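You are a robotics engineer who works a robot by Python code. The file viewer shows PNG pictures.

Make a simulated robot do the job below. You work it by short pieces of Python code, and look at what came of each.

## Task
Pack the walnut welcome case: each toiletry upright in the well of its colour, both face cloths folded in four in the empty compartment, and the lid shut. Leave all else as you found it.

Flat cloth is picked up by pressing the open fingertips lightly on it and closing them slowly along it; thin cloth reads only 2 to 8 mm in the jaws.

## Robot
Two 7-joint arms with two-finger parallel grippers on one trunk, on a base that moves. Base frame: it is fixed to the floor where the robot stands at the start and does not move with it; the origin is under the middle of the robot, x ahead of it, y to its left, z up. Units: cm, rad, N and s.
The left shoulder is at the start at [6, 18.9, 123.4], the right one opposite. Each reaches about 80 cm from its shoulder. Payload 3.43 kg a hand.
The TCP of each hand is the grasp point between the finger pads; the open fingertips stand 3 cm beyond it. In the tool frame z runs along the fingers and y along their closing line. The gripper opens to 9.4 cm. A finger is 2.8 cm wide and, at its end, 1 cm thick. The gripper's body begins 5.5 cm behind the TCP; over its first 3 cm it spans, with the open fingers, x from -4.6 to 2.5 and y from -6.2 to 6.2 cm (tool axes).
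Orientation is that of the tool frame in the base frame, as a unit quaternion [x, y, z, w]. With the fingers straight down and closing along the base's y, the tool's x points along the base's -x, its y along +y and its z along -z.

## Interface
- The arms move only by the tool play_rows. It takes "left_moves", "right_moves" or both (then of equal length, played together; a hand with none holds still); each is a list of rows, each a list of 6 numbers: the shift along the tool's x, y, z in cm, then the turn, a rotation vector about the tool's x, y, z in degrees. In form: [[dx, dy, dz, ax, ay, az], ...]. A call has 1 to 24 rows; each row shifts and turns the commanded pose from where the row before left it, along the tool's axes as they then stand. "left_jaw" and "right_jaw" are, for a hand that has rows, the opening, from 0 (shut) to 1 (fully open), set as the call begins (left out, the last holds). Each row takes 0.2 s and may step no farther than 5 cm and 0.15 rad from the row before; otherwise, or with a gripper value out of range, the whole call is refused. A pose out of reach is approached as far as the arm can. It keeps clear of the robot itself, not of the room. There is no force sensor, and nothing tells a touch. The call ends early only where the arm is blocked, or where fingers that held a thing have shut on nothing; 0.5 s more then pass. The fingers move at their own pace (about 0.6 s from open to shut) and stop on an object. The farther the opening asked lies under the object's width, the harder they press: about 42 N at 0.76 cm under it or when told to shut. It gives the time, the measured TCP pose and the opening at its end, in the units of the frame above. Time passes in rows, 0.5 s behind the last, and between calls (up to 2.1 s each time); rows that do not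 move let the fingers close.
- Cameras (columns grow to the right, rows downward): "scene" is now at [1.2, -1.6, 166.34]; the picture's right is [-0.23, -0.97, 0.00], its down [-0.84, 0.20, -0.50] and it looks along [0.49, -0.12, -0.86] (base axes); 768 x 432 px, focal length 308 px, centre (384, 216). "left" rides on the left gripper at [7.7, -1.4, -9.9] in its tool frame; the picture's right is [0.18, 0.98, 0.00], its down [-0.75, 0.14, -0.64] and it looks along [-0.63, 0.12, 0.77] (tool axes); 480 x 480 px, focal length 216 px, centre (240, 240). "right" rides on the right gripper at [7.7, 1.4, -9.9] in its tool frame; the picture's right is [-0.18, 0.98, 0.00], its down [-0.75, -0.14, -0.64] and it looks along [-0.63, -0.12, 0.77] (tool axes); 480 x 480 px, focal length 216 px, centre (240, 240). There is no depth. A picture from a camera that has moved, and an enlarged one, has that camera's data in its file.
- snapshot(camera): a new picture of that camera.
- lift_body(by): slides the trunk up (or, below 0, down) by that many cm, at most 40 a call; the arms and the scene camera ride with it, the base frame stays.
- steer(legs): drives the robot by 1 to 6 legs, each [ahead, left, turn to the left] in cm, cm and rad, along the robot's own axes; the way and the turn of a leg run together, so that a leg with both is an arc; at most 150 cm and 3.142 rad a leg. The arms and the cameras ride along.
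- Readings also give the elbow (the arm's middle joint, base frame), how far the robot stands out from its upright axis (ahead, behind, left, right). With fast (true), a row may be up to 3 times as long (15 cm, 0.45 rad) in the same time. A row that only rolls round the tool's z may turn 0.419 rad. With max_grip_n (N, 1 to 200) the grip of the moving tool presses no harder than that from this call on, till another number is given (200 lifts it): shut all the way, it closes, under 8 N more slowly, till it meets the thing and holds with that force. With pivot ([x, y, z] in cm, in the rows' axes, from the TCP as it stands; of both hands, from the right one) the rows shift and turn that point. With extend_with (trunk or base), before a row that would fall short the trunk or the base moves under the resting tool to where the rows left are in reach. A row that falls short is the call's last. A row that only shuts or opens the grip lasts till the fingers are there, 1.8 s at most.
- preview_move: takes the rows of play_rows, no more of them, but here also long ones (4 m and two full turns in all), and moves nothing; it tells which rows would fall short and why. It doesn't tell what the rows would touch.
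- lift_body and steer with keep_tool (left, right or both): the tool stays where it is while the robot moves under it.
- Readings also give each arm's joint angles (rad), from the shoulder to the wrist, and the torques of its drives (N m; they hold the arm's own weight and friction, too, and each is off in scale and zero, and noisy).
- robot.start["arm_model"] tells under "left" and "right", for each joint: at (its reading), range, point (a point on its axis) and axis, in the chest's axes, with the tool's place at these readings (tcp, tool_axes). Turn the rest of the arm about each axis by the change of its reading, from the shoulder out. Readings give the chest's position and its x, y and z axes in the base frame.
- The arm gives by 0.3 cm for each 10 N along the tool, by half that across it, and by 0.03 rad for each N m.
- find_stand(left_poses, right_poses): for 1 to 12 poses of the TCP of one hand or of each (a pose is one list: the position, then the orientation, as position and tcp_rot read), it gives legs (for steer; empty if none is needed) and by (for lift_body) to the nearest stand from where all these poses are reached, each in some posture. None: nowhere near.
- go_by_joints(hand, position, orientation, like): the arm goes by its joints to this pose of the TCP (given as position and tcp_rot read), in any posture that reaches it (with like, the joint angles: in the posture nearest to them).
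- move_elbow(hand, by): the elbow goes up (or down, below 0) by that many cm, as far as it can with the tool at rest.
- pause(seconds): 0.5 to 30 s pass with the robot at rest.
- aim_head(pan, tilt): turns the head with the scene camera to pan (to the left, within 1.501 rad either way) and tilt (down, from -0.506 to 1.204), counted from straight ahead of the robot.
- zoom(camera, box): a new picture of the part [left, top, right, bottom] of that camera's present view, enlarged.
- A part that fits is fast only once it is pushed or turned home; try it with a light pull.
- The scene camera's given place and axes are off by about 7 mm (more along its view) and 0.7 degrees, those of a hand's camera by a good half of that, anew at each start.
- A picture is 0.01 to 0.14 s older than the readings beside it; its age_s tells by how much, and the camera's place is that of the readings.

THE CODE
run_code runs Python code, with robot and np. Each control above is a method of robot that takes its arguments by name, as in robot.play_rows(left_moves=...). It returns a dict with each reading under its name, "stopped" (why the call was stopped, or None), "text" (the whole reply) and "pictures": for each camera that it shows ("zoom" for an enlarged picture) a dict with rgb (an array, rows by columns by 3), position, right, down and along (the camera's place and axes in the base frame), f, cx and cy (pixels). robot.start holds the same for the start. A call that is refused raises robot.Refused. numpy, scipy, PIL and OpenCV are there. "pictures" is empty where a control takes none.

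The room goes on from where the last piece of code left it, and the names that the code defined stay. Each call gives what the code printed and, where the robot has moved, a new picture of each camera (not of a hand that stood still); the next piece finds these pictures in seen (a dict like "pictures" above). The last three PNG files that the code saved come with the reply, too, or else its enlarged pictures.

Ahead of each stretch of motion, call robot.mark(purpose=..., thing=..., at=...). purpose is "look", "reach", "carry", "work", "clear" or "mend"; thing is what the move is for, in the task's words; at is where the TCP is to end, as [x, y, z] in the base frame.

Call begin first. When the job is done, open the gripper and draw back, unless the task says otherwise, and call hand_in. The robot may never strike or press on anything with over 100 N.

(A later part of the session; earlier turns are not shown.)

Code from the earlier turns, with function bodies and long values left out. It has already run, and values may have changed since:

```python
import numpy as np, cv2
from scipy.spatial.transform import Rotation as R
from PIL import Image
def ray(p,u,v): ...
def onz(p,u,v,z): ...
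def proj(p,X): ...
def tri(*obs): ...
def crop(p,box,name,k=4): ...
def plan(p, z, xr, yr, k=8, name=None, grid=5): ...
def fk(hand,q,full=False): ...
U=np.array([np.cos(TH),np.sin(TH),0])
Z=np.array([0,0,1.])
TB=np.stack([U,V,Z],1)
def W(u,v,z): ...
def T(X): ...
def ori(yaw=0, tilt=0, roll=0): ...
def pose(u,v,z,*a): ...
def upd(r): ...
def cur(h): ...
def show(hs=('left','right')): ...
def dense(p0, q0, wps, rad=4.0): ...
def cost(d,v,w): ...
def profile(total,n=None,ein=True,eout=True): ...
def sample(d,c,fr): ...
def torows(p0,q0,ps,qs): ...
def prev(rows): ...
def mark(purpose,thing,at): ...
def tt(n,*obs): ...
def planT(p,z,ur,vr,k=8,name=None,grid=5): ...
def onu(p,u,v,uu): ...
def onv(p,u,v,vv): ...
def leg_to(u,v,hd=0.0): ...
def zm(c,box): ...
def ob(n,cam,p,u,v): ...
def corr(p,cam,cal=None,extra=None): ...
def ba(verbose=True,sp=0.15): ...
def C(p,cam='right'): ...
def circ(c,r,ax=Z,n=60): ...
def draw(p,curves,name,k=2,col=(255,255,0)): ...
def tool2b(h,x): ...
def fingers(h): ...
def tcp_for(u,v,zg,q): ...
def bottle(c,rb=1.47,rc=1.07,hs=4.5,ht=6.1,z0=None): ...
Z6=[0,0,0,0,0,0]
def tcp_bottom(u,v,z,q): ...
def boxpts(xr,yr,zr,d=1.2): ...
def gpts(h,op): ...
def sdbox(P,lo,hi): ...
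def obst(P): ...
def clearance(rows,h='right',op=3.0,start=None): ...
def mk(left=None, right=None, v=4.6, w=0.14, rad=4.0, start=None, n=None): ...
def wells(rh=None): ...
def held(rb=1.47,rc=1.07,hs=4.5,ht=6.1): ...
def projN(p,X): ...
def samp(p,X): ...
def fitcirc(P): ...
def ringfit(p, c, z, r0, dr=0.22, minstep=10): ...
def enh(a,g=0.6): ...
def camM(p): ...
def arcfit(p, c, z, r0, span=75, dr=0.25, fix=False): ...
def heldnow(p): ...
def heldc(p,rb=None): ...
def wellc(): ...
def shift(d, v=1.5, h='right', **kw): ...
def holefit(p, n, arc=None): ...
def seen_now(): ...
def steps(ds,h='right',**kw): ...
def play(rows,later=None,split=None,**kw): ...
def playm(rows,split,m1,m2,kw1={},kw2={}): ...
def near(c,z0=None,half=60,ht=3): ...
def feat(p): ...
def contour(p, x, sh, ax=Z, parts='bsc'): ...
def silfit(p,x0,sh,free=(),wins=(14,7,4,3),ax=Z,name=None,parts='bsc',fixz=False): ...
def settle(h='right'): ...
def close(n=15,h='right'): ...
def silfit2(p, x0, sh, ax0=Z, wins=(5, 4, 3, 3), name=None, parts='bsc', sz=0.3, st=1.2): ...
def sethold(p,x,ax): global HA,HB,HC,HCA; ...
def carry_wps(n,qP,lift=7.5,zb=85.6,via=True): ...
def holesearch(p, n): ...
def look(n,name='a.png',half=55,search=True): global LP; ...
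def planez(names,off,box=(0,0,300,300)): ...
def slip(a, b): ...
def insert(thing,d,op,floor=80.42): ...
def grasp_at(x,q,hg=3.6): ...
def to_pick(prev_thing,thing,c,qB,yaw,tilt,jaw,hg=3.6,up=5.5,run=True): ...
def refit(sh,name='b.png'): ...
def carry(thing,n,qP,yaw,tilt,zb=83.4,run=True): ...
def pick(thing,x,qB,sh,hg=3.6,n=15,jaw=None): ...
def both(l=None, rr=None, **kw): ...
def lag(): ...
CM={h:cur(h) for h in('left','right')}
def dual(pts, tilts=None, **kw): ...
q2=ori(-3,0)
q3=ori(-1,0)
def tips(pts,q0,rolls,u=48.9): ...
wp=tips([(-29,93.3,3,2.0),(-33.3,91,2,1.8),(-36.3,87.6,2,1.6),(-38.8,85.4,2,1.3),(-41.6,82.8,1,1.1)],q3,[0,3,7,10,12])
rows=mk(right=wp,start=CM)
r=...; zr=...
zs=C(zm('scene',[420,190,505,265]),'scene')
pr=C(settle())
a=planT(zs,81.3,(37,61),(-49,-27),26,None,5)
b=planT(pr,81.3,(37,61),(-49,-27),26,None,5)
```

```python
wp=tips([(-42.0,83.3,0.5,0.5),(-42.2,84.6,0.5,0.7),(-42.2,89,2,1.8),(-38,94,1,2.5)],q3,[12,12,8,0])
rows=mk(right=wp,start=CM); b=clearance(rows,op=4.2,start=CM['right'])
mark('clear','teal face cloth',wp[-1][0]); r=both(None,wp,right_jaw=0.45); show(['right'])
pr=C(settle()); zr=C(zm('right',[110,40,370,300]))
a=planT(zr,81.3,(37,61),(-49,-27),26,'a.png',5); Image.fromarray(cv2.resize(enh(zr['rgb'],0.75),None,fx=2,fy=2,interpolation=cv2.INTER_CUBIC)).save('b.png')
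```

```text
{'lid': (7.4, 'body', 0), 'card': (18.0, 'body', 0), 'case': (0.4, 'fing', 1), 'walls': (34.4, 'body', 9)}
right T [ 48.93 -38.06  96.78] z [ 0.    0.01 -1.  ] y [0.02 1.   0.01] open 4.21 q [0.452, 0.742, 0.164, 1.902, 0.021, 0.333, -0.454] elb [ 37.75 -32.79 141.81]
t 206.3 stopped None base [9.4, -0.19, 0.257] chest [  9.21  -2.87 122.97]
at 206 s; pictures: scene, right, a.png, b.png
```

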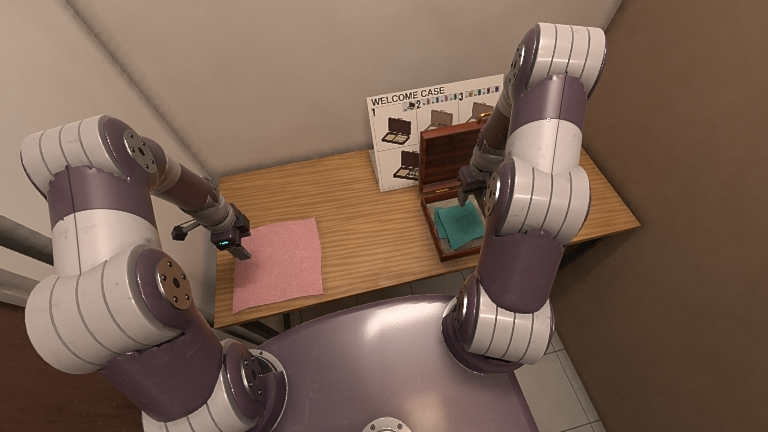

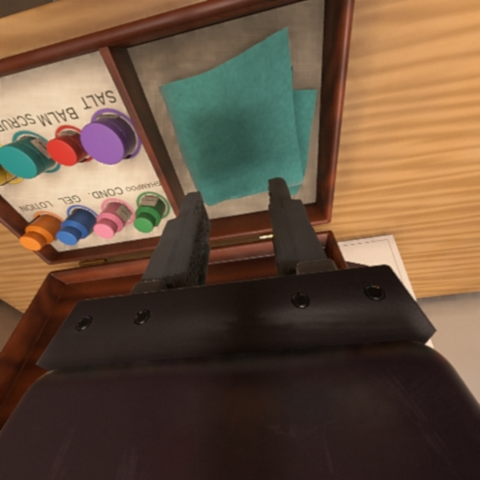

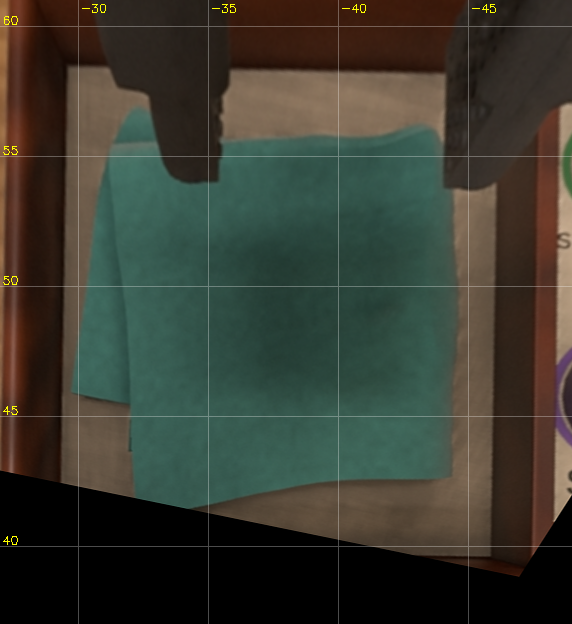

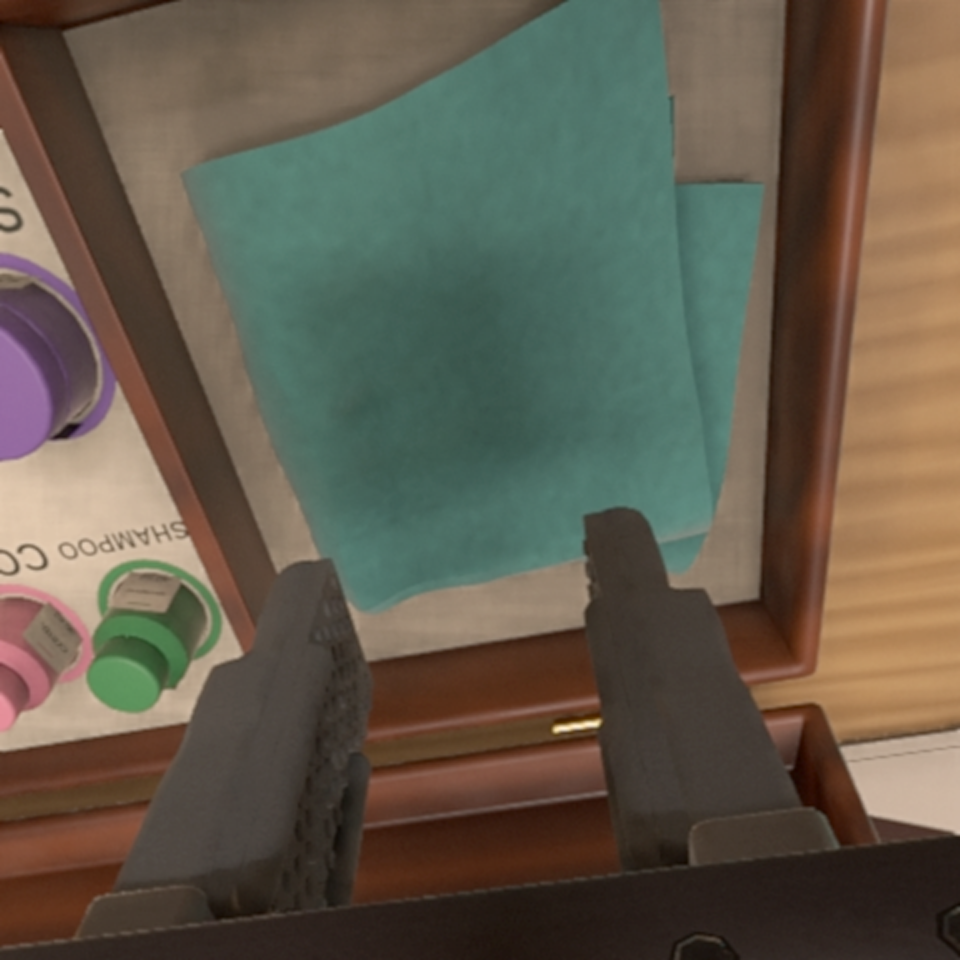

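```python
qL=ori(-92.2,0); qR=ori(87.8,0)
gl=W(51.5,24.2,82.8); gr=W(50.1,11.0,82.85)
wl=[(gl+Z*5,qL)]; wr=[(W(49.5,-15,97),ori(40,0),8),(W(50,7,93),ori(82,0),4),(gr+Z*5,qR,1,3)]
rows=mk(left=wl,right=wr,start=CM); r=prev(rows); b=clearance(rows,op=5.5,start=CM['right']); b=clearance(rows,h='left',op=5.5,start=CM['left'])
if 'every row' in r['text']:
    mark('reach','pink face cloth',gr); r=both(wl,wr,right_jaw=0.585); pl=settle('left'); pr=settle(); show()
    a=planT(C(pl,'left'),80.1,(33,70),(0,36),14,None,5); b=planT(C(pr),80.1,(33,70),(0,36),14,None,5)
    Image.fromarray(np.hstack([a,b])).save('a.png')
    zs=zm('scene',[420,170,580,270])
```

```text
rows 15
every row is in reach
{'lid': (6.8, 'body', 3), 'card': (19.7, 'body', 5), 'case': (9.5, 'fing', 1), 'walls': (20.2, 'body', 14)}
{'lid': (47.1, 'body', 0), 'card': (39.6, 'body', 14), 'case': (48.8, 'body', 14), 'walls': (1.5, 'cam', 14)}
left T [51.55 24.23 87.87] z [-0.01 -0.01 -1.  ] y [ 1.   -0.04 -0.01] open 5.54 q [0.222, 0.735, 0.688, 1.454, 0.014, 0.272, -1.843] elb [ 41.22  21.95 133.7 ]
right T [49.91 10.98 87.89] z [ 0.01  0.   -1.  ] y [-1.    0.04 -0.  ] open 5.5 q [-0.752, 1.185, 0.108, 1.314, -0.002, 0.529, -0.782] elb [ 37.58  -0.7  130.  ]
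t 210.3 stopped None base [9.4, -0.18, 0.257] chest [  9.23  -2.67 122.95]
at 210 s; pictures: scene, right, left, a.png
```

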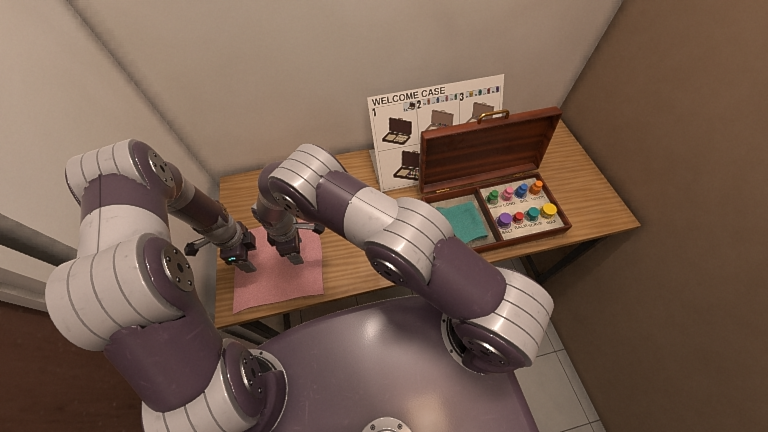

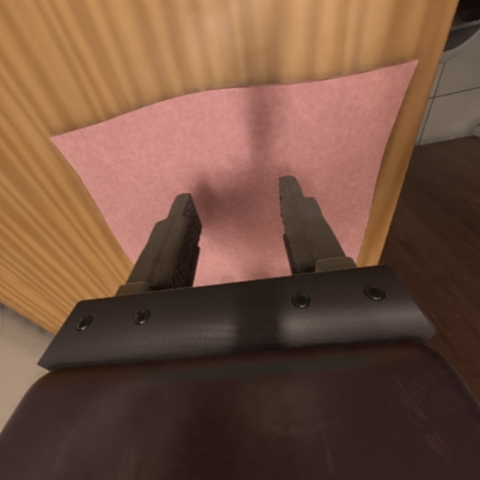

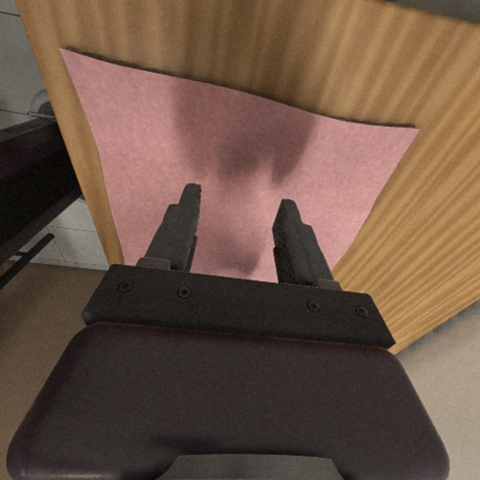

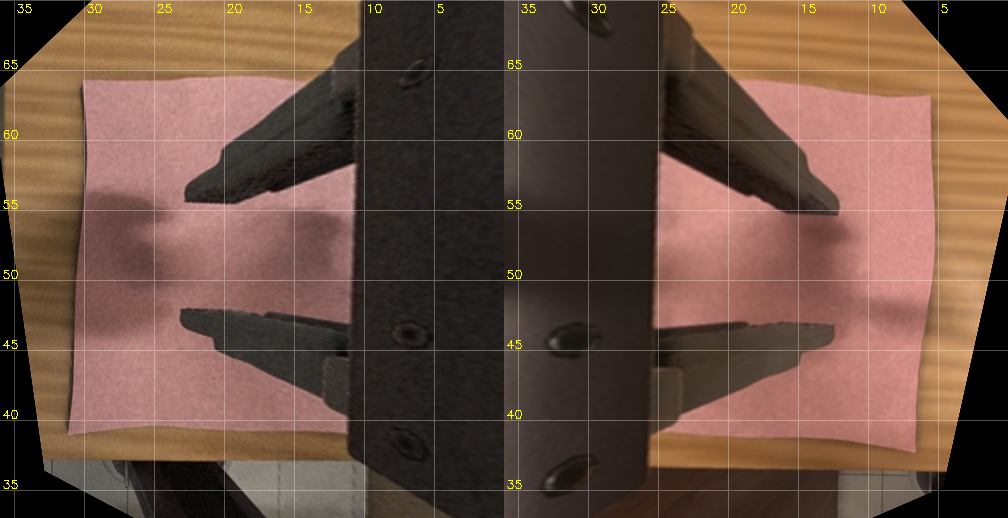

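```python
gl=W(51.3,24.2,82.85); gr=W(49.85,11.0,82.85)
mark('reach','pink face cloth',gr)
r=both([(gl+Z*1.2,qL,0.5,1.5),(gl,qL,0.5,0.5)],[(gr+Z*1.2,qR,0.5,1.5),(gr,qR,0.5,0.5)]); show(); lag()
dz={h:T(cur(h)[0]-CM[h][0])[2] for h in CM}
if not r['stopped'] and all(-0.05<dz[h]<0.6 for h in dz):
    mark('work','pink face cloth',gr); adj={h:float(np.clip(0.33-dz[h],-0.25,0.3)) for h in dz}; print(adj)
    r=upd(robot.play_rows(left_moves=[[0,0,adj['left'],0,0,0]]+[Z6]*6,right_moves=[[0,0,adj['right'],0,0,0]]+[Z6]*6,left_jaw=0,right_jaw=0,max_grip_n=25))
    CM['left']=(gl-Z*adj['left'],qL); CM['right']=(gr-Z*adj['right'],qR); show(); lag()
    zs=zm('scene',[200,200,340,325])
```

```text
left T [51.35 24.21 83.19] z [-0.   -0.01 -1.  ] y [ 1.   -0.04 -0.  ] open 5.5 q [0.223, 0.883, 0.696, 1.349, 0.019, 0.213, -1.85] elb [ 42.43  22.24 129.49]
right T [49.94 11.03 83.14] z [ 0.  0. -1.] y [-1.    0.04 -0.  ] open 5.5 q [-0.754, 1.319, 0.113, 1.204, -0.002, 0.499, -0.78] elb [ 38.02  -0.17 125.72]
t 212.0 stopped None base [9.4, -0.19, 0.257] chest [  9.09  -2.74 123.  ]
left measured - commanded [0.08 0.05 0.34] open 5.5 tq [-0.41, -11.93, -5.34, -3.1, 0.12, -0.17, 0.02]
right measured - commanded [-0.11 -0.02  0.31] open 5.5 tq [-2.11, -18.44, -9.74, -2.03, 0.39, -0.17, 0.14]
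{'left': -0.007443600445169507, 'right': 0.019090874534286983}
left T [51.28 24.2  83.22] z [-0. -0. -1.] y [ 1.   -0.04 -0.  ] open 0.66 q [0.222, 0.883, 0.695, 1.351, 0.003, 0.216, -1.84] elb [ 42.43  22.13 129.49]
right T [49.97 11.11 83.18] z [ 0.  0. -1.] y [-1.    0.04 -0.  ] open 0.55 q [-0.754, 1.323, 0.11, 1.197, 0.002, 0.51, -0.778] elb [ 38.05  -0.11 125.61]
t 215.6 stopped None base [9.4, -0.19, 0.257] chest [  9.03  -2.72 122.97]
left measured - commanded [0.01 0.01 0.37] open 0.66 tq [-0.5, -12.01, -5.88, -3.6, 0.04, -0.55, 0.03]
right measured - commanded [-0.12  0.07  0.37] open 0.55 tq [-0.81, -19.66, -9.68, -1.77, 0.02, -0.22, 0.16]
at 216 s; pictures: scene, right, left, 374_zoom.png
```

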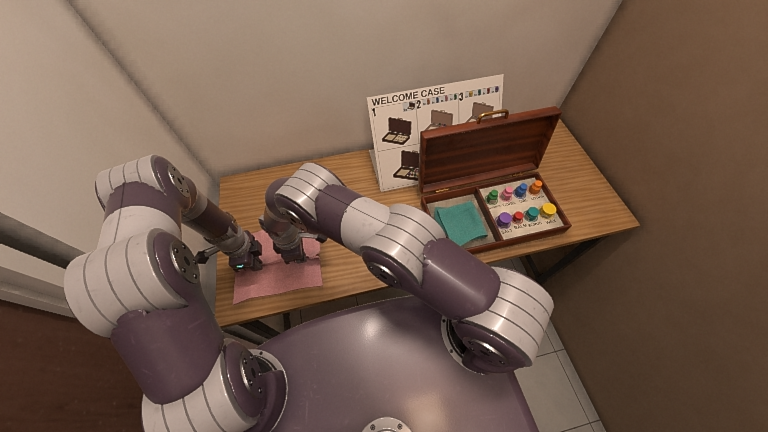

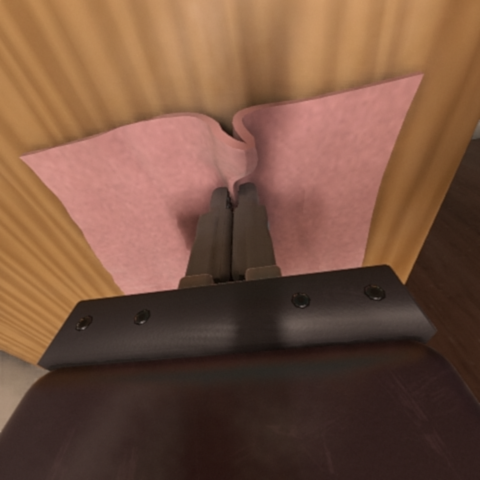

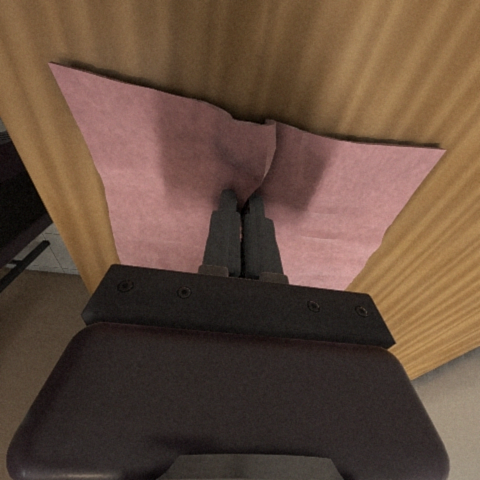

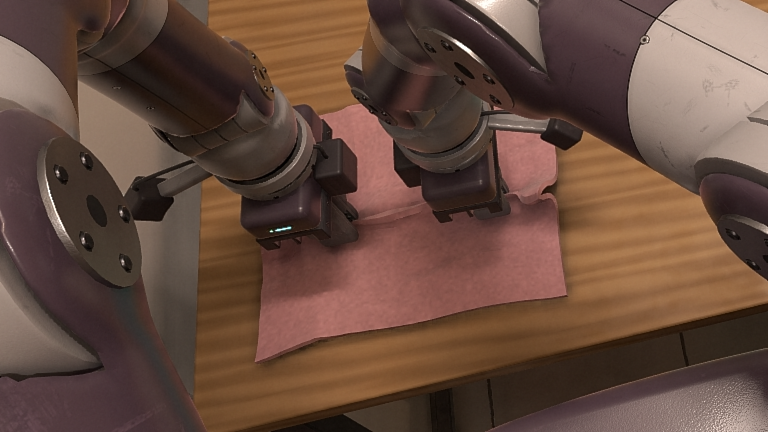

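```python
bl,br=W(51.3,24.2,83.2),W(49.85,11.0,83.2)
o=dual([(0,-0.8,10.5,3,2.0),(-9,-21,13.6,1,2.6)])
r=prev(mk(left=o['left'],right=o['right'],start=CM))
mark('work','pink face cloth',o['right'][-1][0])
r=both(o['left'],o['right']); show()
zs=zm('scene',[280,190,420,310]); zl=zm('left',[170,60,330,220]); zr=zm('right',[150,60,310,220])
```

```text
rows 15
every row is in reach
left T [42.37  3.08 97.1 ] z [-0.   -0.01 -1.  ] y [ 1.   -0.04 -0.  ] open 0.51 q [-0.436, 0.309, 0.735, 1.857, 0.038, 0.236, -1.21] elb [ 33.44   7.46 143.1 ]
right T [ 40.91 -10.1   96.75] z [ 0.    0.01 -1.  ] y [-1.    0.04 -0.  ] open 0.51 q [-0.422, 0.501, 0.41, 2.136, 0.044, 0.093, -1.152] elb [ 35.33 -12.62 143.89]
t 219.0 stopped None base [9.4, -0.18, 0.257] chest [  9.15  -2.87 122.97]
at 219 s; pictures: scene, right, left, 378_zoom.png, 379_zoom.png, 380_zoom.png
```

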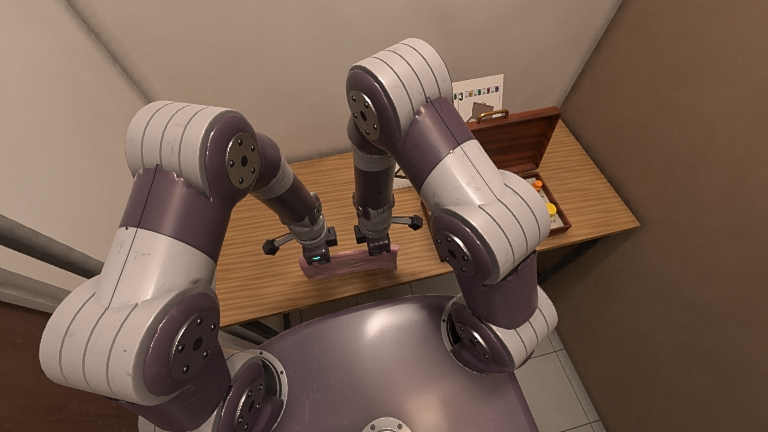

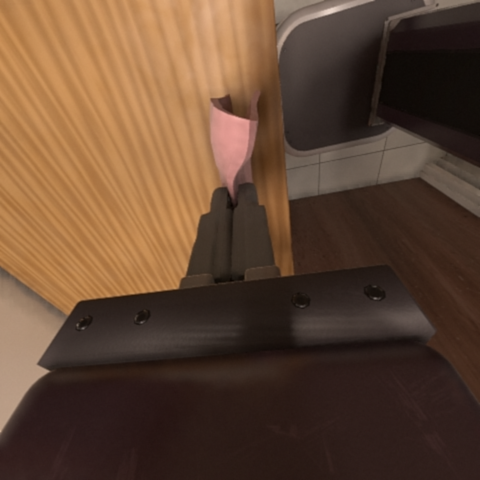

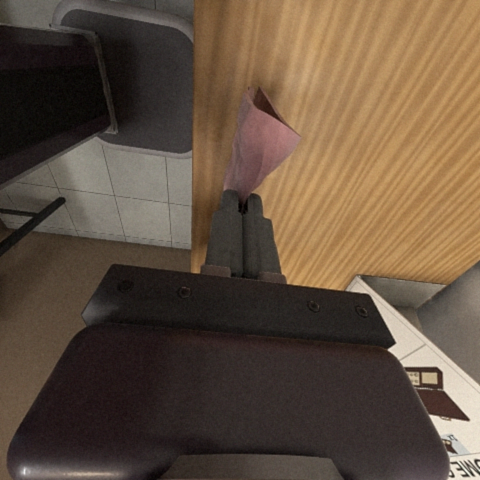

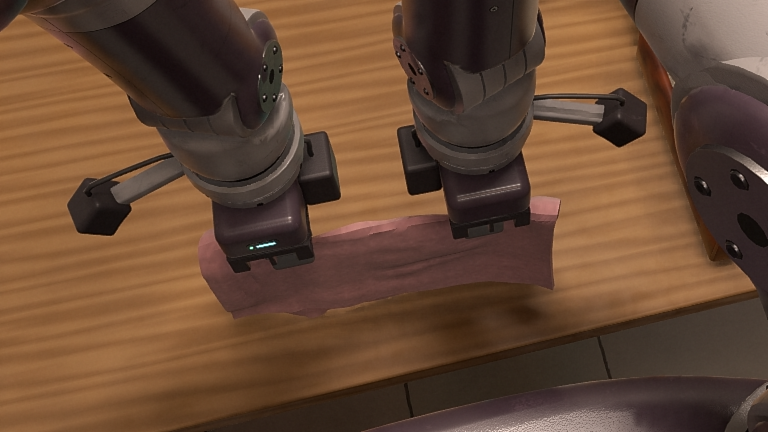

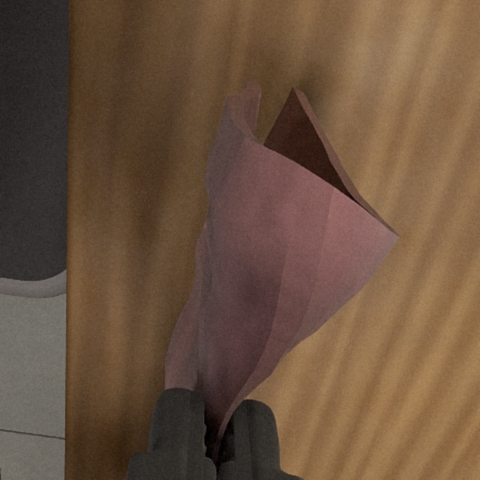

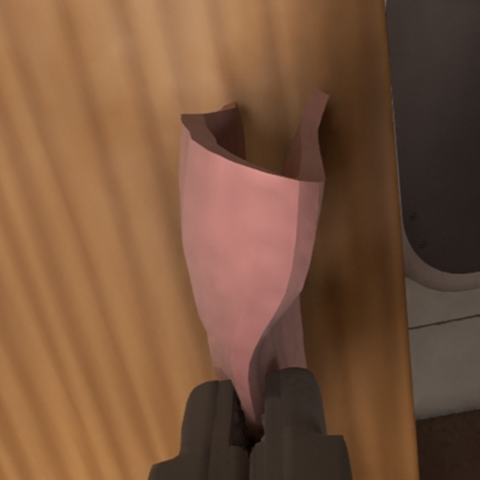

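```python
o=dual([(-7.5,-21,10.9,2,1.6),(-3.3,-21,8.8,3,1.8),(1.0,-21,6.1,3,1.8),(4.4,-21,3.4,2,1.6),(6.4,-21,1.2,1,1.2)],[0,2,5,8,9])
rows=mk(left=o['left'],right=o['right'],start=CM); r=prev(rows)
if 'every row' in r['text']:
    mark('work','pink face cloth',o['right'][-1][0]); r=both(o['left'],o['right']); show()
    zs=zm('scene',[280,180,420,300])
```

```text
rows 15
every row is in reach
left T [58.21  3.08 84.39] z [-0.16 -0.   -0.99] y [ 0.99 -0.04 -0.16] open 0.47 q [-0.271, 1.171, 0.408, 0.988, 0.068, 0.731, -1.395] elb [ 44.41   7.84 125.61]
right T [ 56.77 -10.    84.26] z [-0.16  0.   -0.99] y [-0.99  0.04  0.16] open 0.51 q [-0.257, 1.229, 0.187, 1.267, 0.075, 0.611, -1.34] elb [ 45.16 -13.9  127.41]
t 224.1 stopped None base [9.4, -0.19, 0.257] chest [  9.29  -2.82 122.96]
at 224 s; pictures: scene, right, left, 384_zoom.png
```

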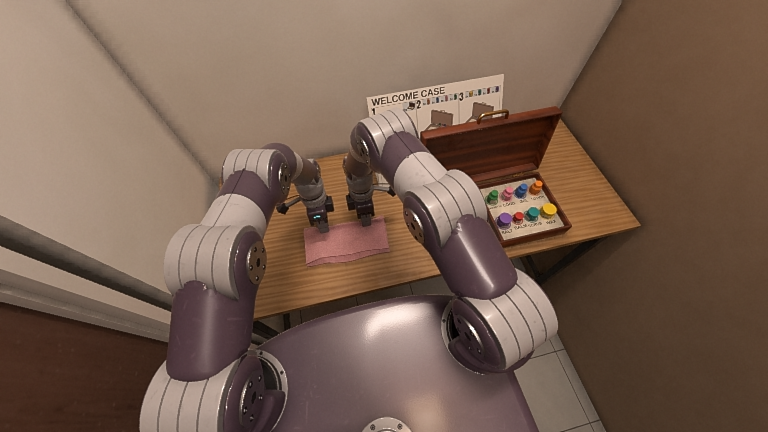

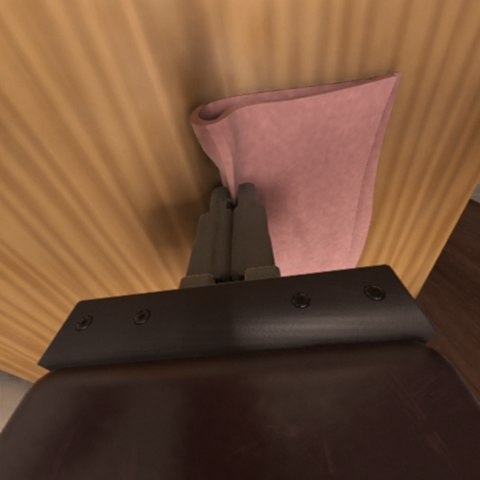

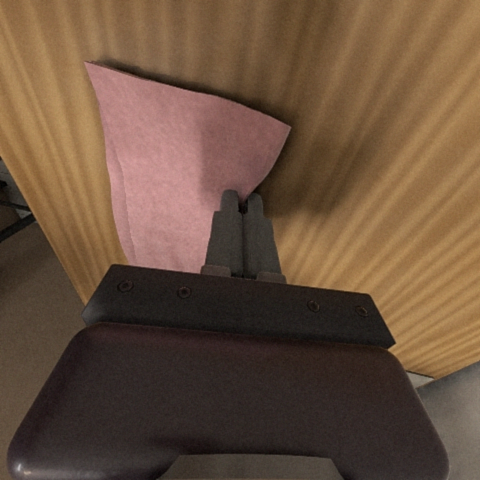

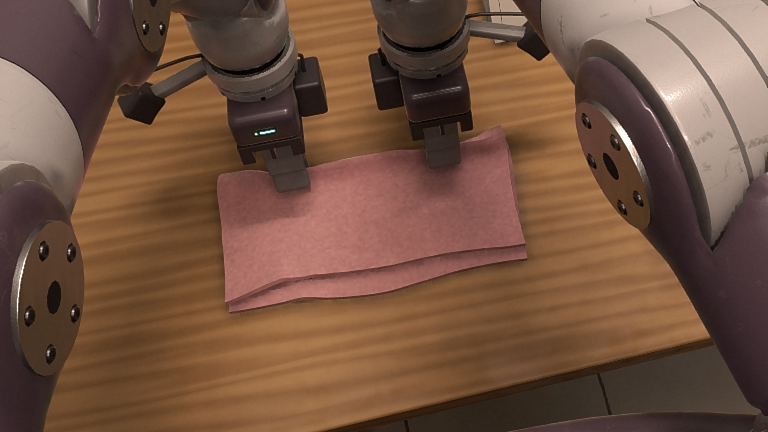

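```python
o=dual([(7.4,-21,1.4,0.5,0.6),(8.2,-21,2.2,0.5,0.8),(8.4,-21,6,1,2)],[9,9,8])
mark('clear','pink face cloth',o['right'][-1][0])
r=both(o['left'],o['right'],left_jaw=0.585,right_jaw=0.585)
if not r['stopped']:
    mark('reach','pink face cloth',W(52,-3,90))
    r=both([(W(54,12,96),ori(-91,0),5),(W(46,20,101),ori(-90,0))],[(W(53.5,-8,94),ori(60,-2),3),(W(52,-3.2,91),ori(-2,0))],right_jaw=0.72); show()
    zs=C(zm('scene',[280,185,420,300]),'scene'); pr=C(settle())
    a=planT(zs,80.4,(38,68),(-21,15),14,None,5); b=planT(pr,80.4,(38,68),(-21,15),14,None,5)
    Image.fromarray(np.hstack([a,b])).save('a.png')
```

```text
left T [ 46.12  19.98 101.05] z [-0.01  0.   -1.  ] y [ 1.    0.   -0.01] open 5.46 q [0.126, 0.222, 0.682, 1.862, -0.003, 0.377, -1.689] elb [ 33.    18.24 145.58]
right T [52.02 -3.18 90.91] z [-0.    0.01 -1.  ] y [0.04 1.   0.01] open 6.79 q [-0.463, 0.887, 0.311, 1.58, 0.021, 0.36, 0.482] elb [ 40.31  -9.08 135.6 ]
t 229.2 stopped None base [9.4, -0.19, 0.257] chest [  9.2   -2.75 122.97]
at 229 s; pictures: scene, right, left, a.png
```

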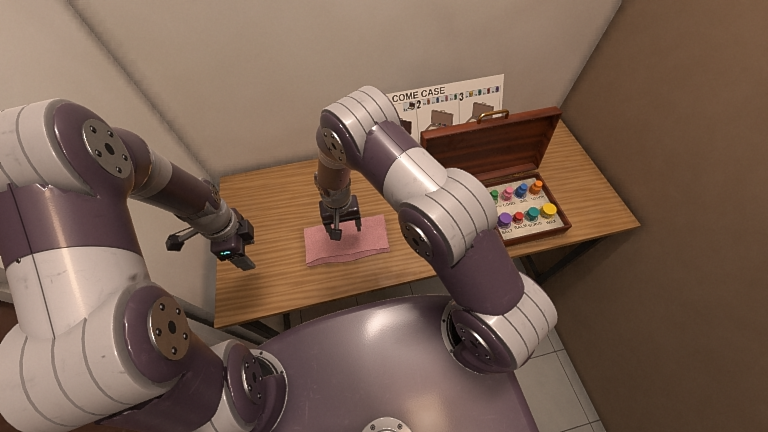

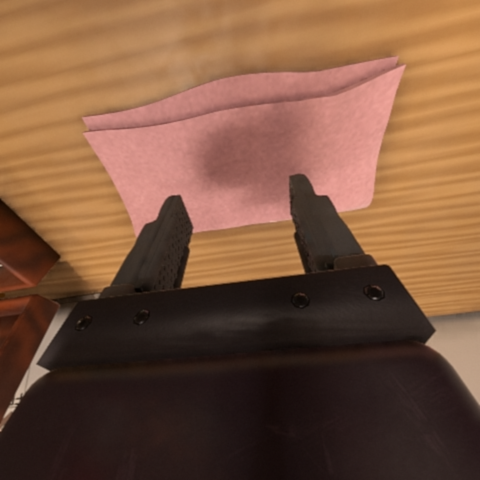

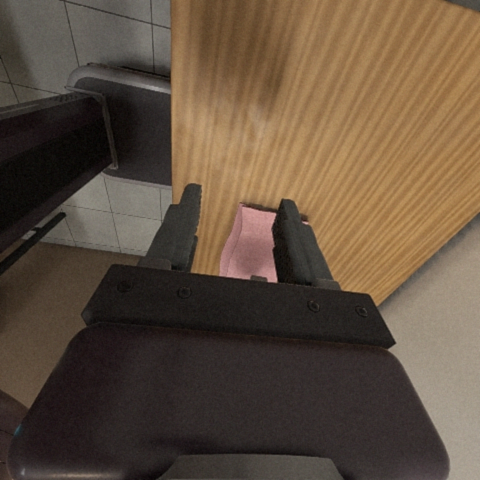

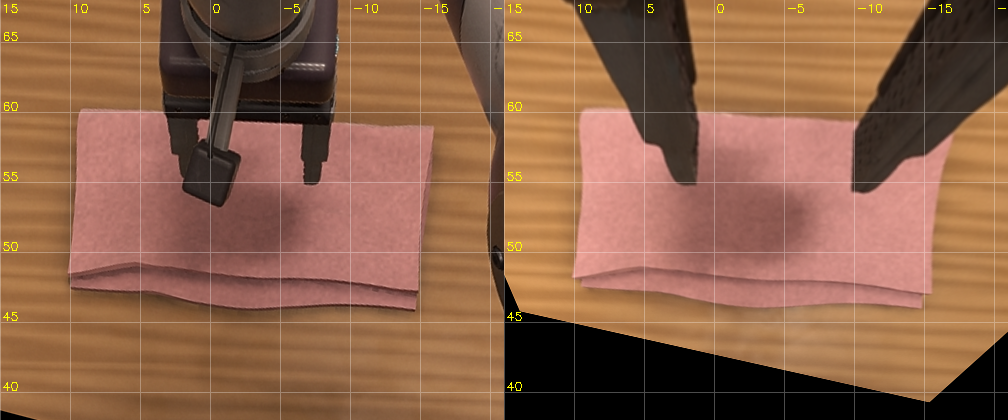

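```python
q2=ori(-3,0); g2=W(51.5,-2.2,83.2); CM['right']=cur('right')
mark('reach','pink face cloth',g2)
r=both(None,[(g2+Z*1.4,q2,0.5,1.8),(g2,q2,0.5,0.5)]); show(['right']); lag()
dz=T(cur('right')[0]-g2)[2]
if not r['stopped'] and 0<dz<0.6:
    adj=float(np.clip(0.35-dz,-0.2,0.3)); mark('work','pink face cloth',g2)
    r=upd(robot.play_rows(right_moves=[[0,0,adj,0,0,0]]+[Z6]*7,right_jaw=0,max_grip_n=25)); CM['right']=(g2-Z*adj,q2); show(['right']); lag()
    zr=zm('right',[110,20,370,280]); zs=zm('scene',[285,190,405,290])
```

```text
right T [51.58 -2.2  83.49] z [-0. -0. -1.] y [ 0.05  1.   -0.  ] open 6.79 q [-0.492, 1.101, 0.33, 1.421, -0.002, 0.293, 0.538] elb [ 41.78  -7.5  128.99]
t 231.2 stopped None base [9.4, -0.19, 0.257] chest [  9.12  -2.75 122.98]
left measured - commanded [ 0.13 -0.01  0.06] open 5.46 tq [-0.43, -10.03, -7.45, -4.38, 0.02, 0.03, 0.04]
right measured - commanded [0.04 0.03 0.3 ] open 6.79 tq [-1.24, -16.91, -8.47, -1.63, 0.19, -0.2, 0.15]
right T [51.77 -2.07 83.58] z [ 0. -0. -1.] y [ 0.05  1.   -0.  ] open 1.36 q [-0.492, 1.101, 0.328, 1.417, -0.01, 0.295, 0.553] elb [ 41.72  -7.36 129.  ]
t 235.2 stopped None base [9.4, -0.19, 0.257] chest [  9.13  -2.74 122.97]
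left measured - commanded [0.13 0.01 0.07] open 5.46 tq [-0.42, -10.21, -7.17, -4.65, 0.06, -0.06, 0.07]
right measured - commanded [0.24 0.14 0.43] open 1.36 tq [-1.06, -15.23, -6.32, -0.73, 0.11, 0.13, 0.1]
at 235 s; pictures: scene, right, 397_zoom.png, 398_zoom.png
```

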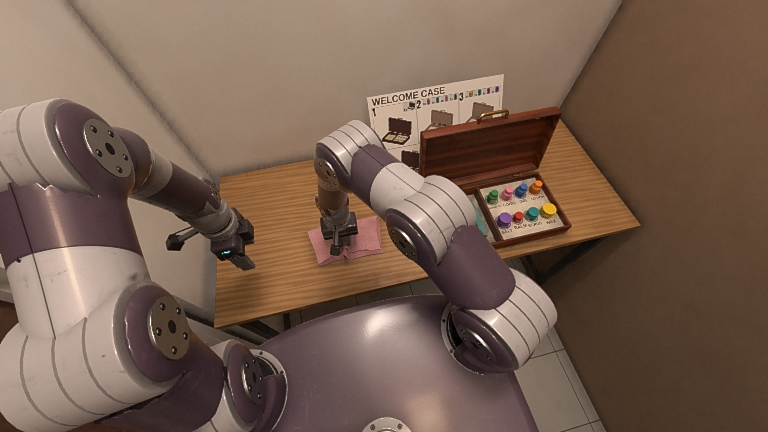

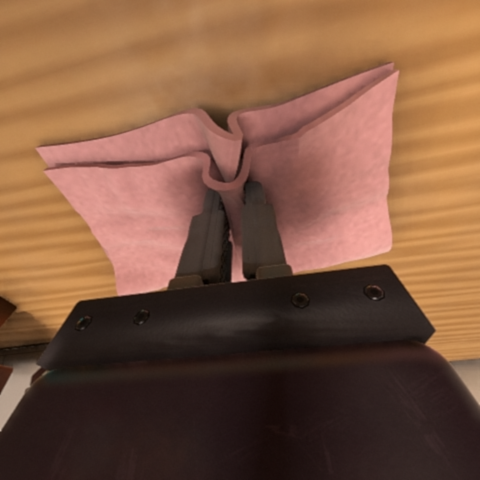

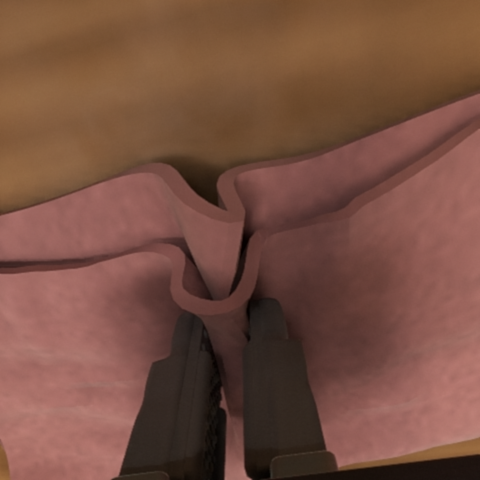

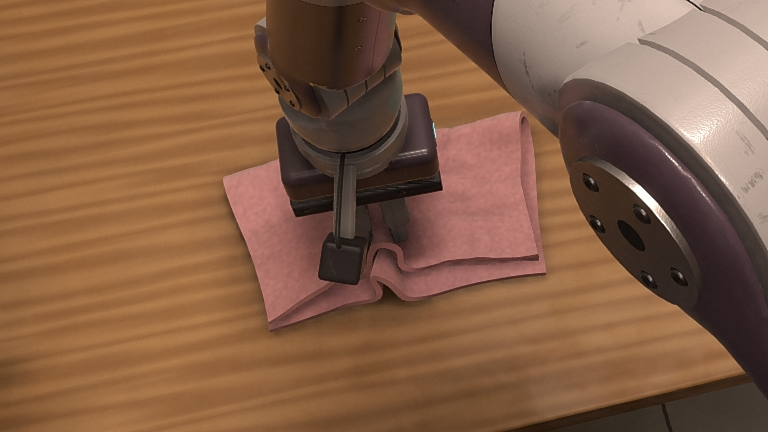

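```python
q3=ori(-1,0)
wp=[(W(51.5,-2.5,93),q2,3,2.0),(W(48.0,-22,96.6),q3,1,2.5)]
mark('carry','pink face cloth',W(48,-41,87))
r=both(None,wp); show(['right']); pr=C(settle())
zs=C(zm('scene',[370,170,520,290]),'scene'); zr=C(zm('right',[110,30,370,290]))
```

```text
right T [ 48.05 -22.1   96.63] z [-0.  0. -1.] y [0.01 1.   0.  ] open 1.13 q [0.01, 0.541, 0.431, 1.934, 0.003, 0.237, -0.003] elb [ 38.24 -21.96 142.72]
t 238.5 stopped None base [9.4, -0.18, 0.257] chest [  9.18  -2.8  122.96]
at 239 s; pictures: scene, right, 402_zoom.png, 403_zoom.png
```

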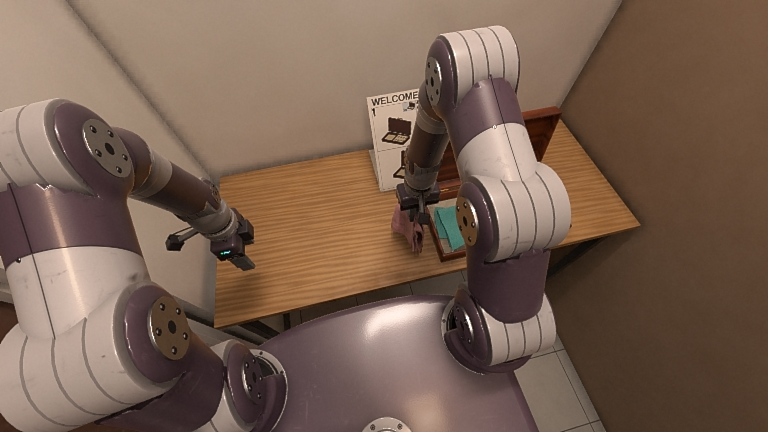

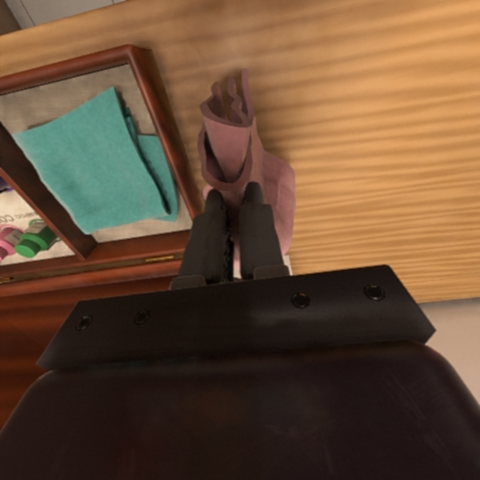

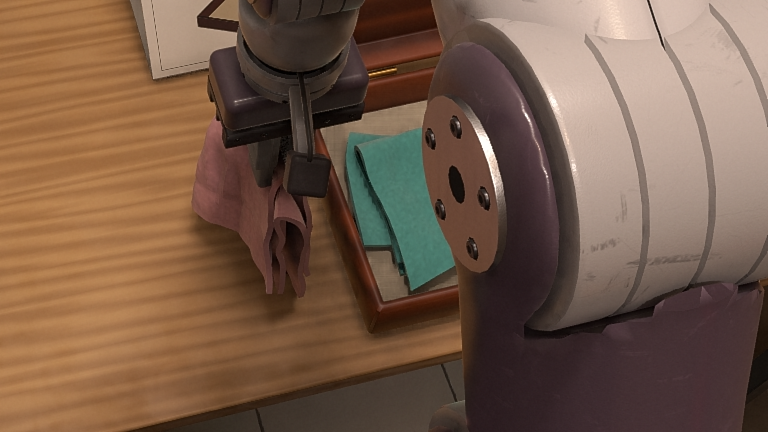

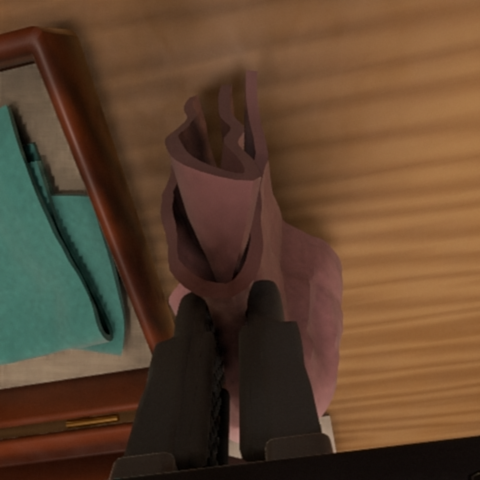

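```python
wp=tips([(-29,93.6,3,2.0),(-33.3,91.6,2,1.8),(-36.3,88.7,2,1.6),(-38.9,86.7,2,1.3),(-41.7,84.7,1,1.1)],q3,[0,3,7,10,12],u=48.3)
rows=mk(right=wp,start=CM); r=prev(rows); b=clearance(rows,op=1.3,start=CM['right'])
if 'every row' in r['text']:
    mark('carry','pink face cloth',wp[-1][0]); r=both(None,wp); show(['right']); lag()
    zs=C(zm('scene',[420,190,505,265]),'scene'); pr=C(settle())
    a=planT(zs,83,(37,61),(-49,-27),26,None,5); b=planT(pr,83,(37,61),(-49,-27),26,None,5)
    Image.fromarray(enh(np.hstack([a,b]),0.8)).save('a.png'); Image.fromarray(cv2.resize(enh(zs['rgb'],0.75),None,fx=1.6,fy=1.6,interpolation=cv2.INTER_CUBIC)).save('b.png')
```

```text
rows 17
every row is in reach
{'lid': (8.9, 'body', 16), 'card': (19.3, 'body', 16), 'case': (2.6, 'fing', 16), 'walls': (35.0, 'body', 16)}
right T [ 48.48 -42.41  87.64] z [ 0.    0.2  -0.98] y [0.02 0.98 0.2 ] open 1.13 q [0.637, 0.951, 0.41, 1.436, 0.351, 0.49, -0.946] elb [ 38.33 -39.07 132.1 ]
t 243.8 stopped None base [9.4, -0.18, 0.257] chest [  9.17  -2.9  122.97]
left measured - commanded [ 0.13 -0.12  0.09] open 5.46 tq [-0.36, -10.19, -7.25, -4.46, 0.02, -0.07, 0.09]
right measured - commanded [ 0.15 -0.06  0.04] open 1.13 tq [-1.45, -21.16, -11.1, -1.95, 0.07, -0.05, 0.17]
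at 244 s; pictures: scene, right, a.png, b.png
```

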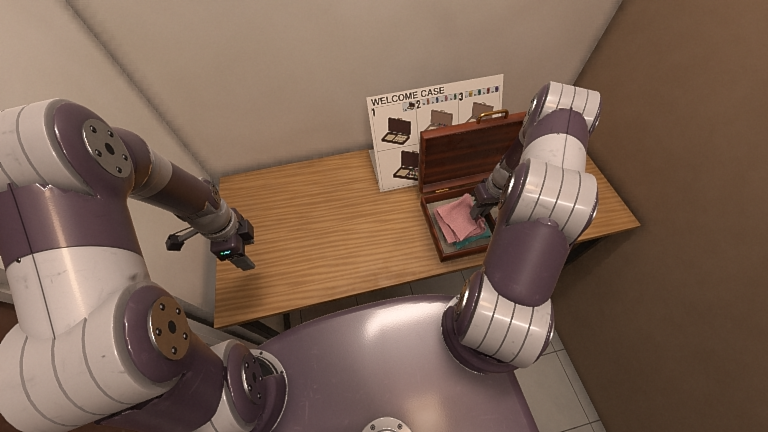

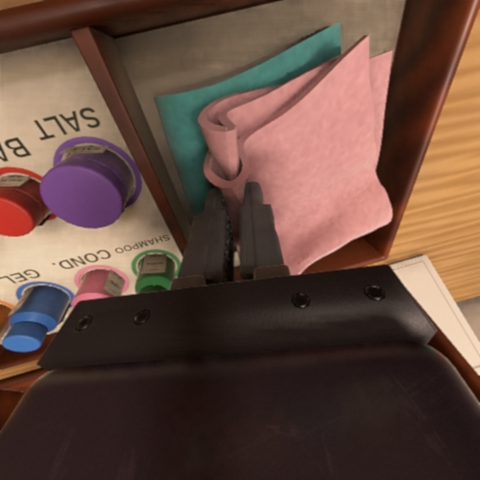

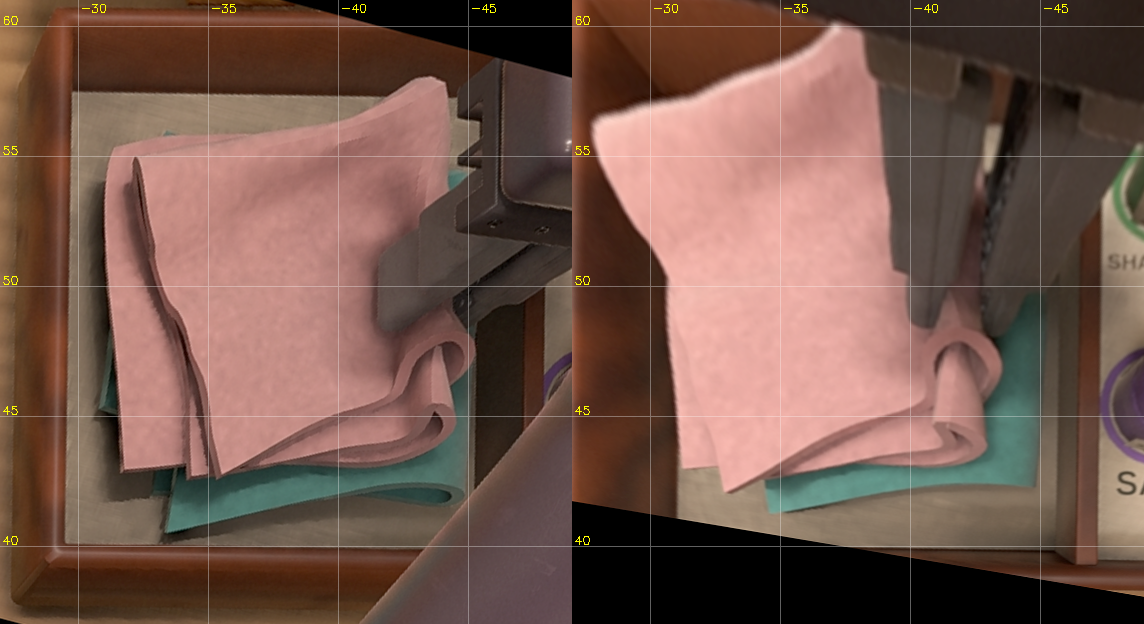

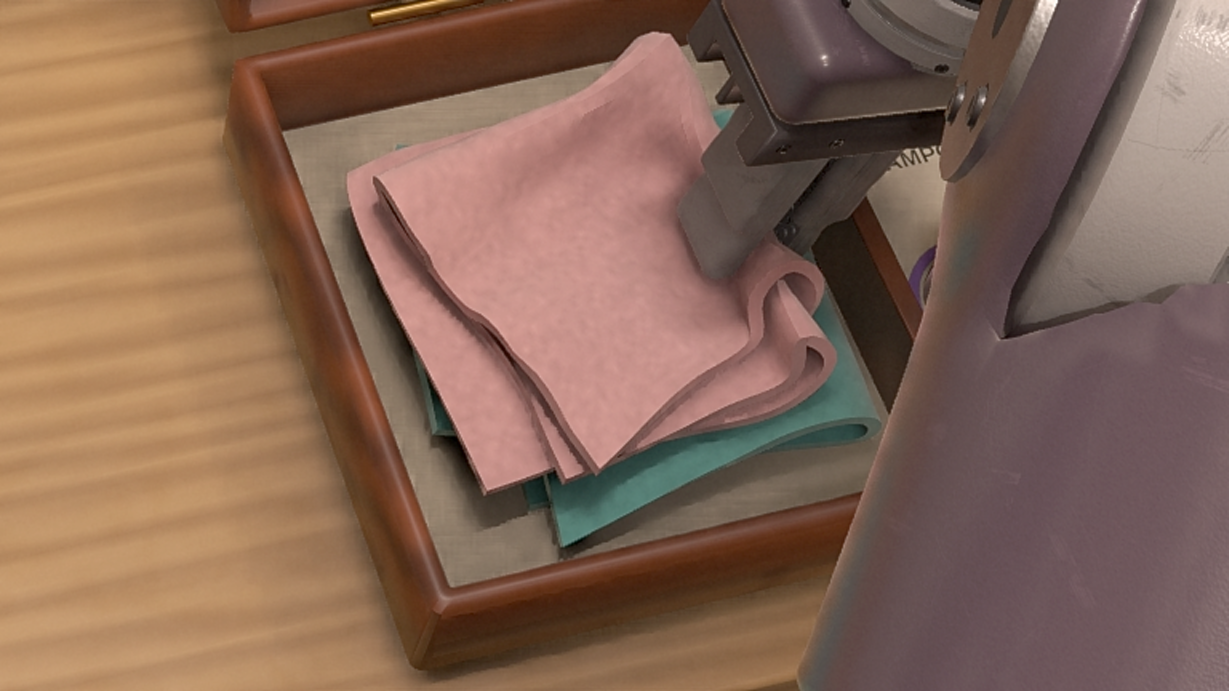

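```python
wp=tips([(-42.4,85.1,0.5,0.5),(-42.8,86.4,0.5,0.7),(-42.8,91,2,1.8),(-42,97,1,2.5)],q3,[12,12,8,0],u=48.3)
rows=mk(right=wp,start=CM); b=clearance(rows,op=4.4,start=CM['right'])
mark('clear','pink face cloth',wp[-1][0]); r=both(None,wp,right_jaw=0.47); show(['right'])
pr=C(settle()); zr=C(zm('right',[130,30,370,270])); zs=C(zm('scene',[420,185,505,265]),'scene')
Image.fromarray(cv2.resize(enh(zr['rgb'],0.75),None,fx=2,fy=2,interpolation=cv2.INTER_CUBIC)).save('a.png'); Image.fromarray(cv2.resize(enh(zs['rgb'],0.75),None,fx=1.6,fy=1.6,interpolation=cv2.INTER_CUBIC)).save('b.png')
```

```text
{'lid': (9.0, 'body', 0), 'card': (19.3, 'body', 0), 'case': (1.1, 'fing', 2), 'walls': (35.0, 'body', 9)}
right T [ 48.53 -42.12 100.02] z [ 0. -0. -1.] y [ 0.02  1.   -0.  ] open 4.45 q [0.545, 0.59, 0.342, 1.738, -0.005, 0.466, -0.524] elb [ 35.14 -33.98 143.19]
t 246.3 stopped None base [9.4, -0.19, 0.257] chest [  9.18  -2.91 123.3 ]
at 246 s; pictures: scene, right, a.png, b.png
```

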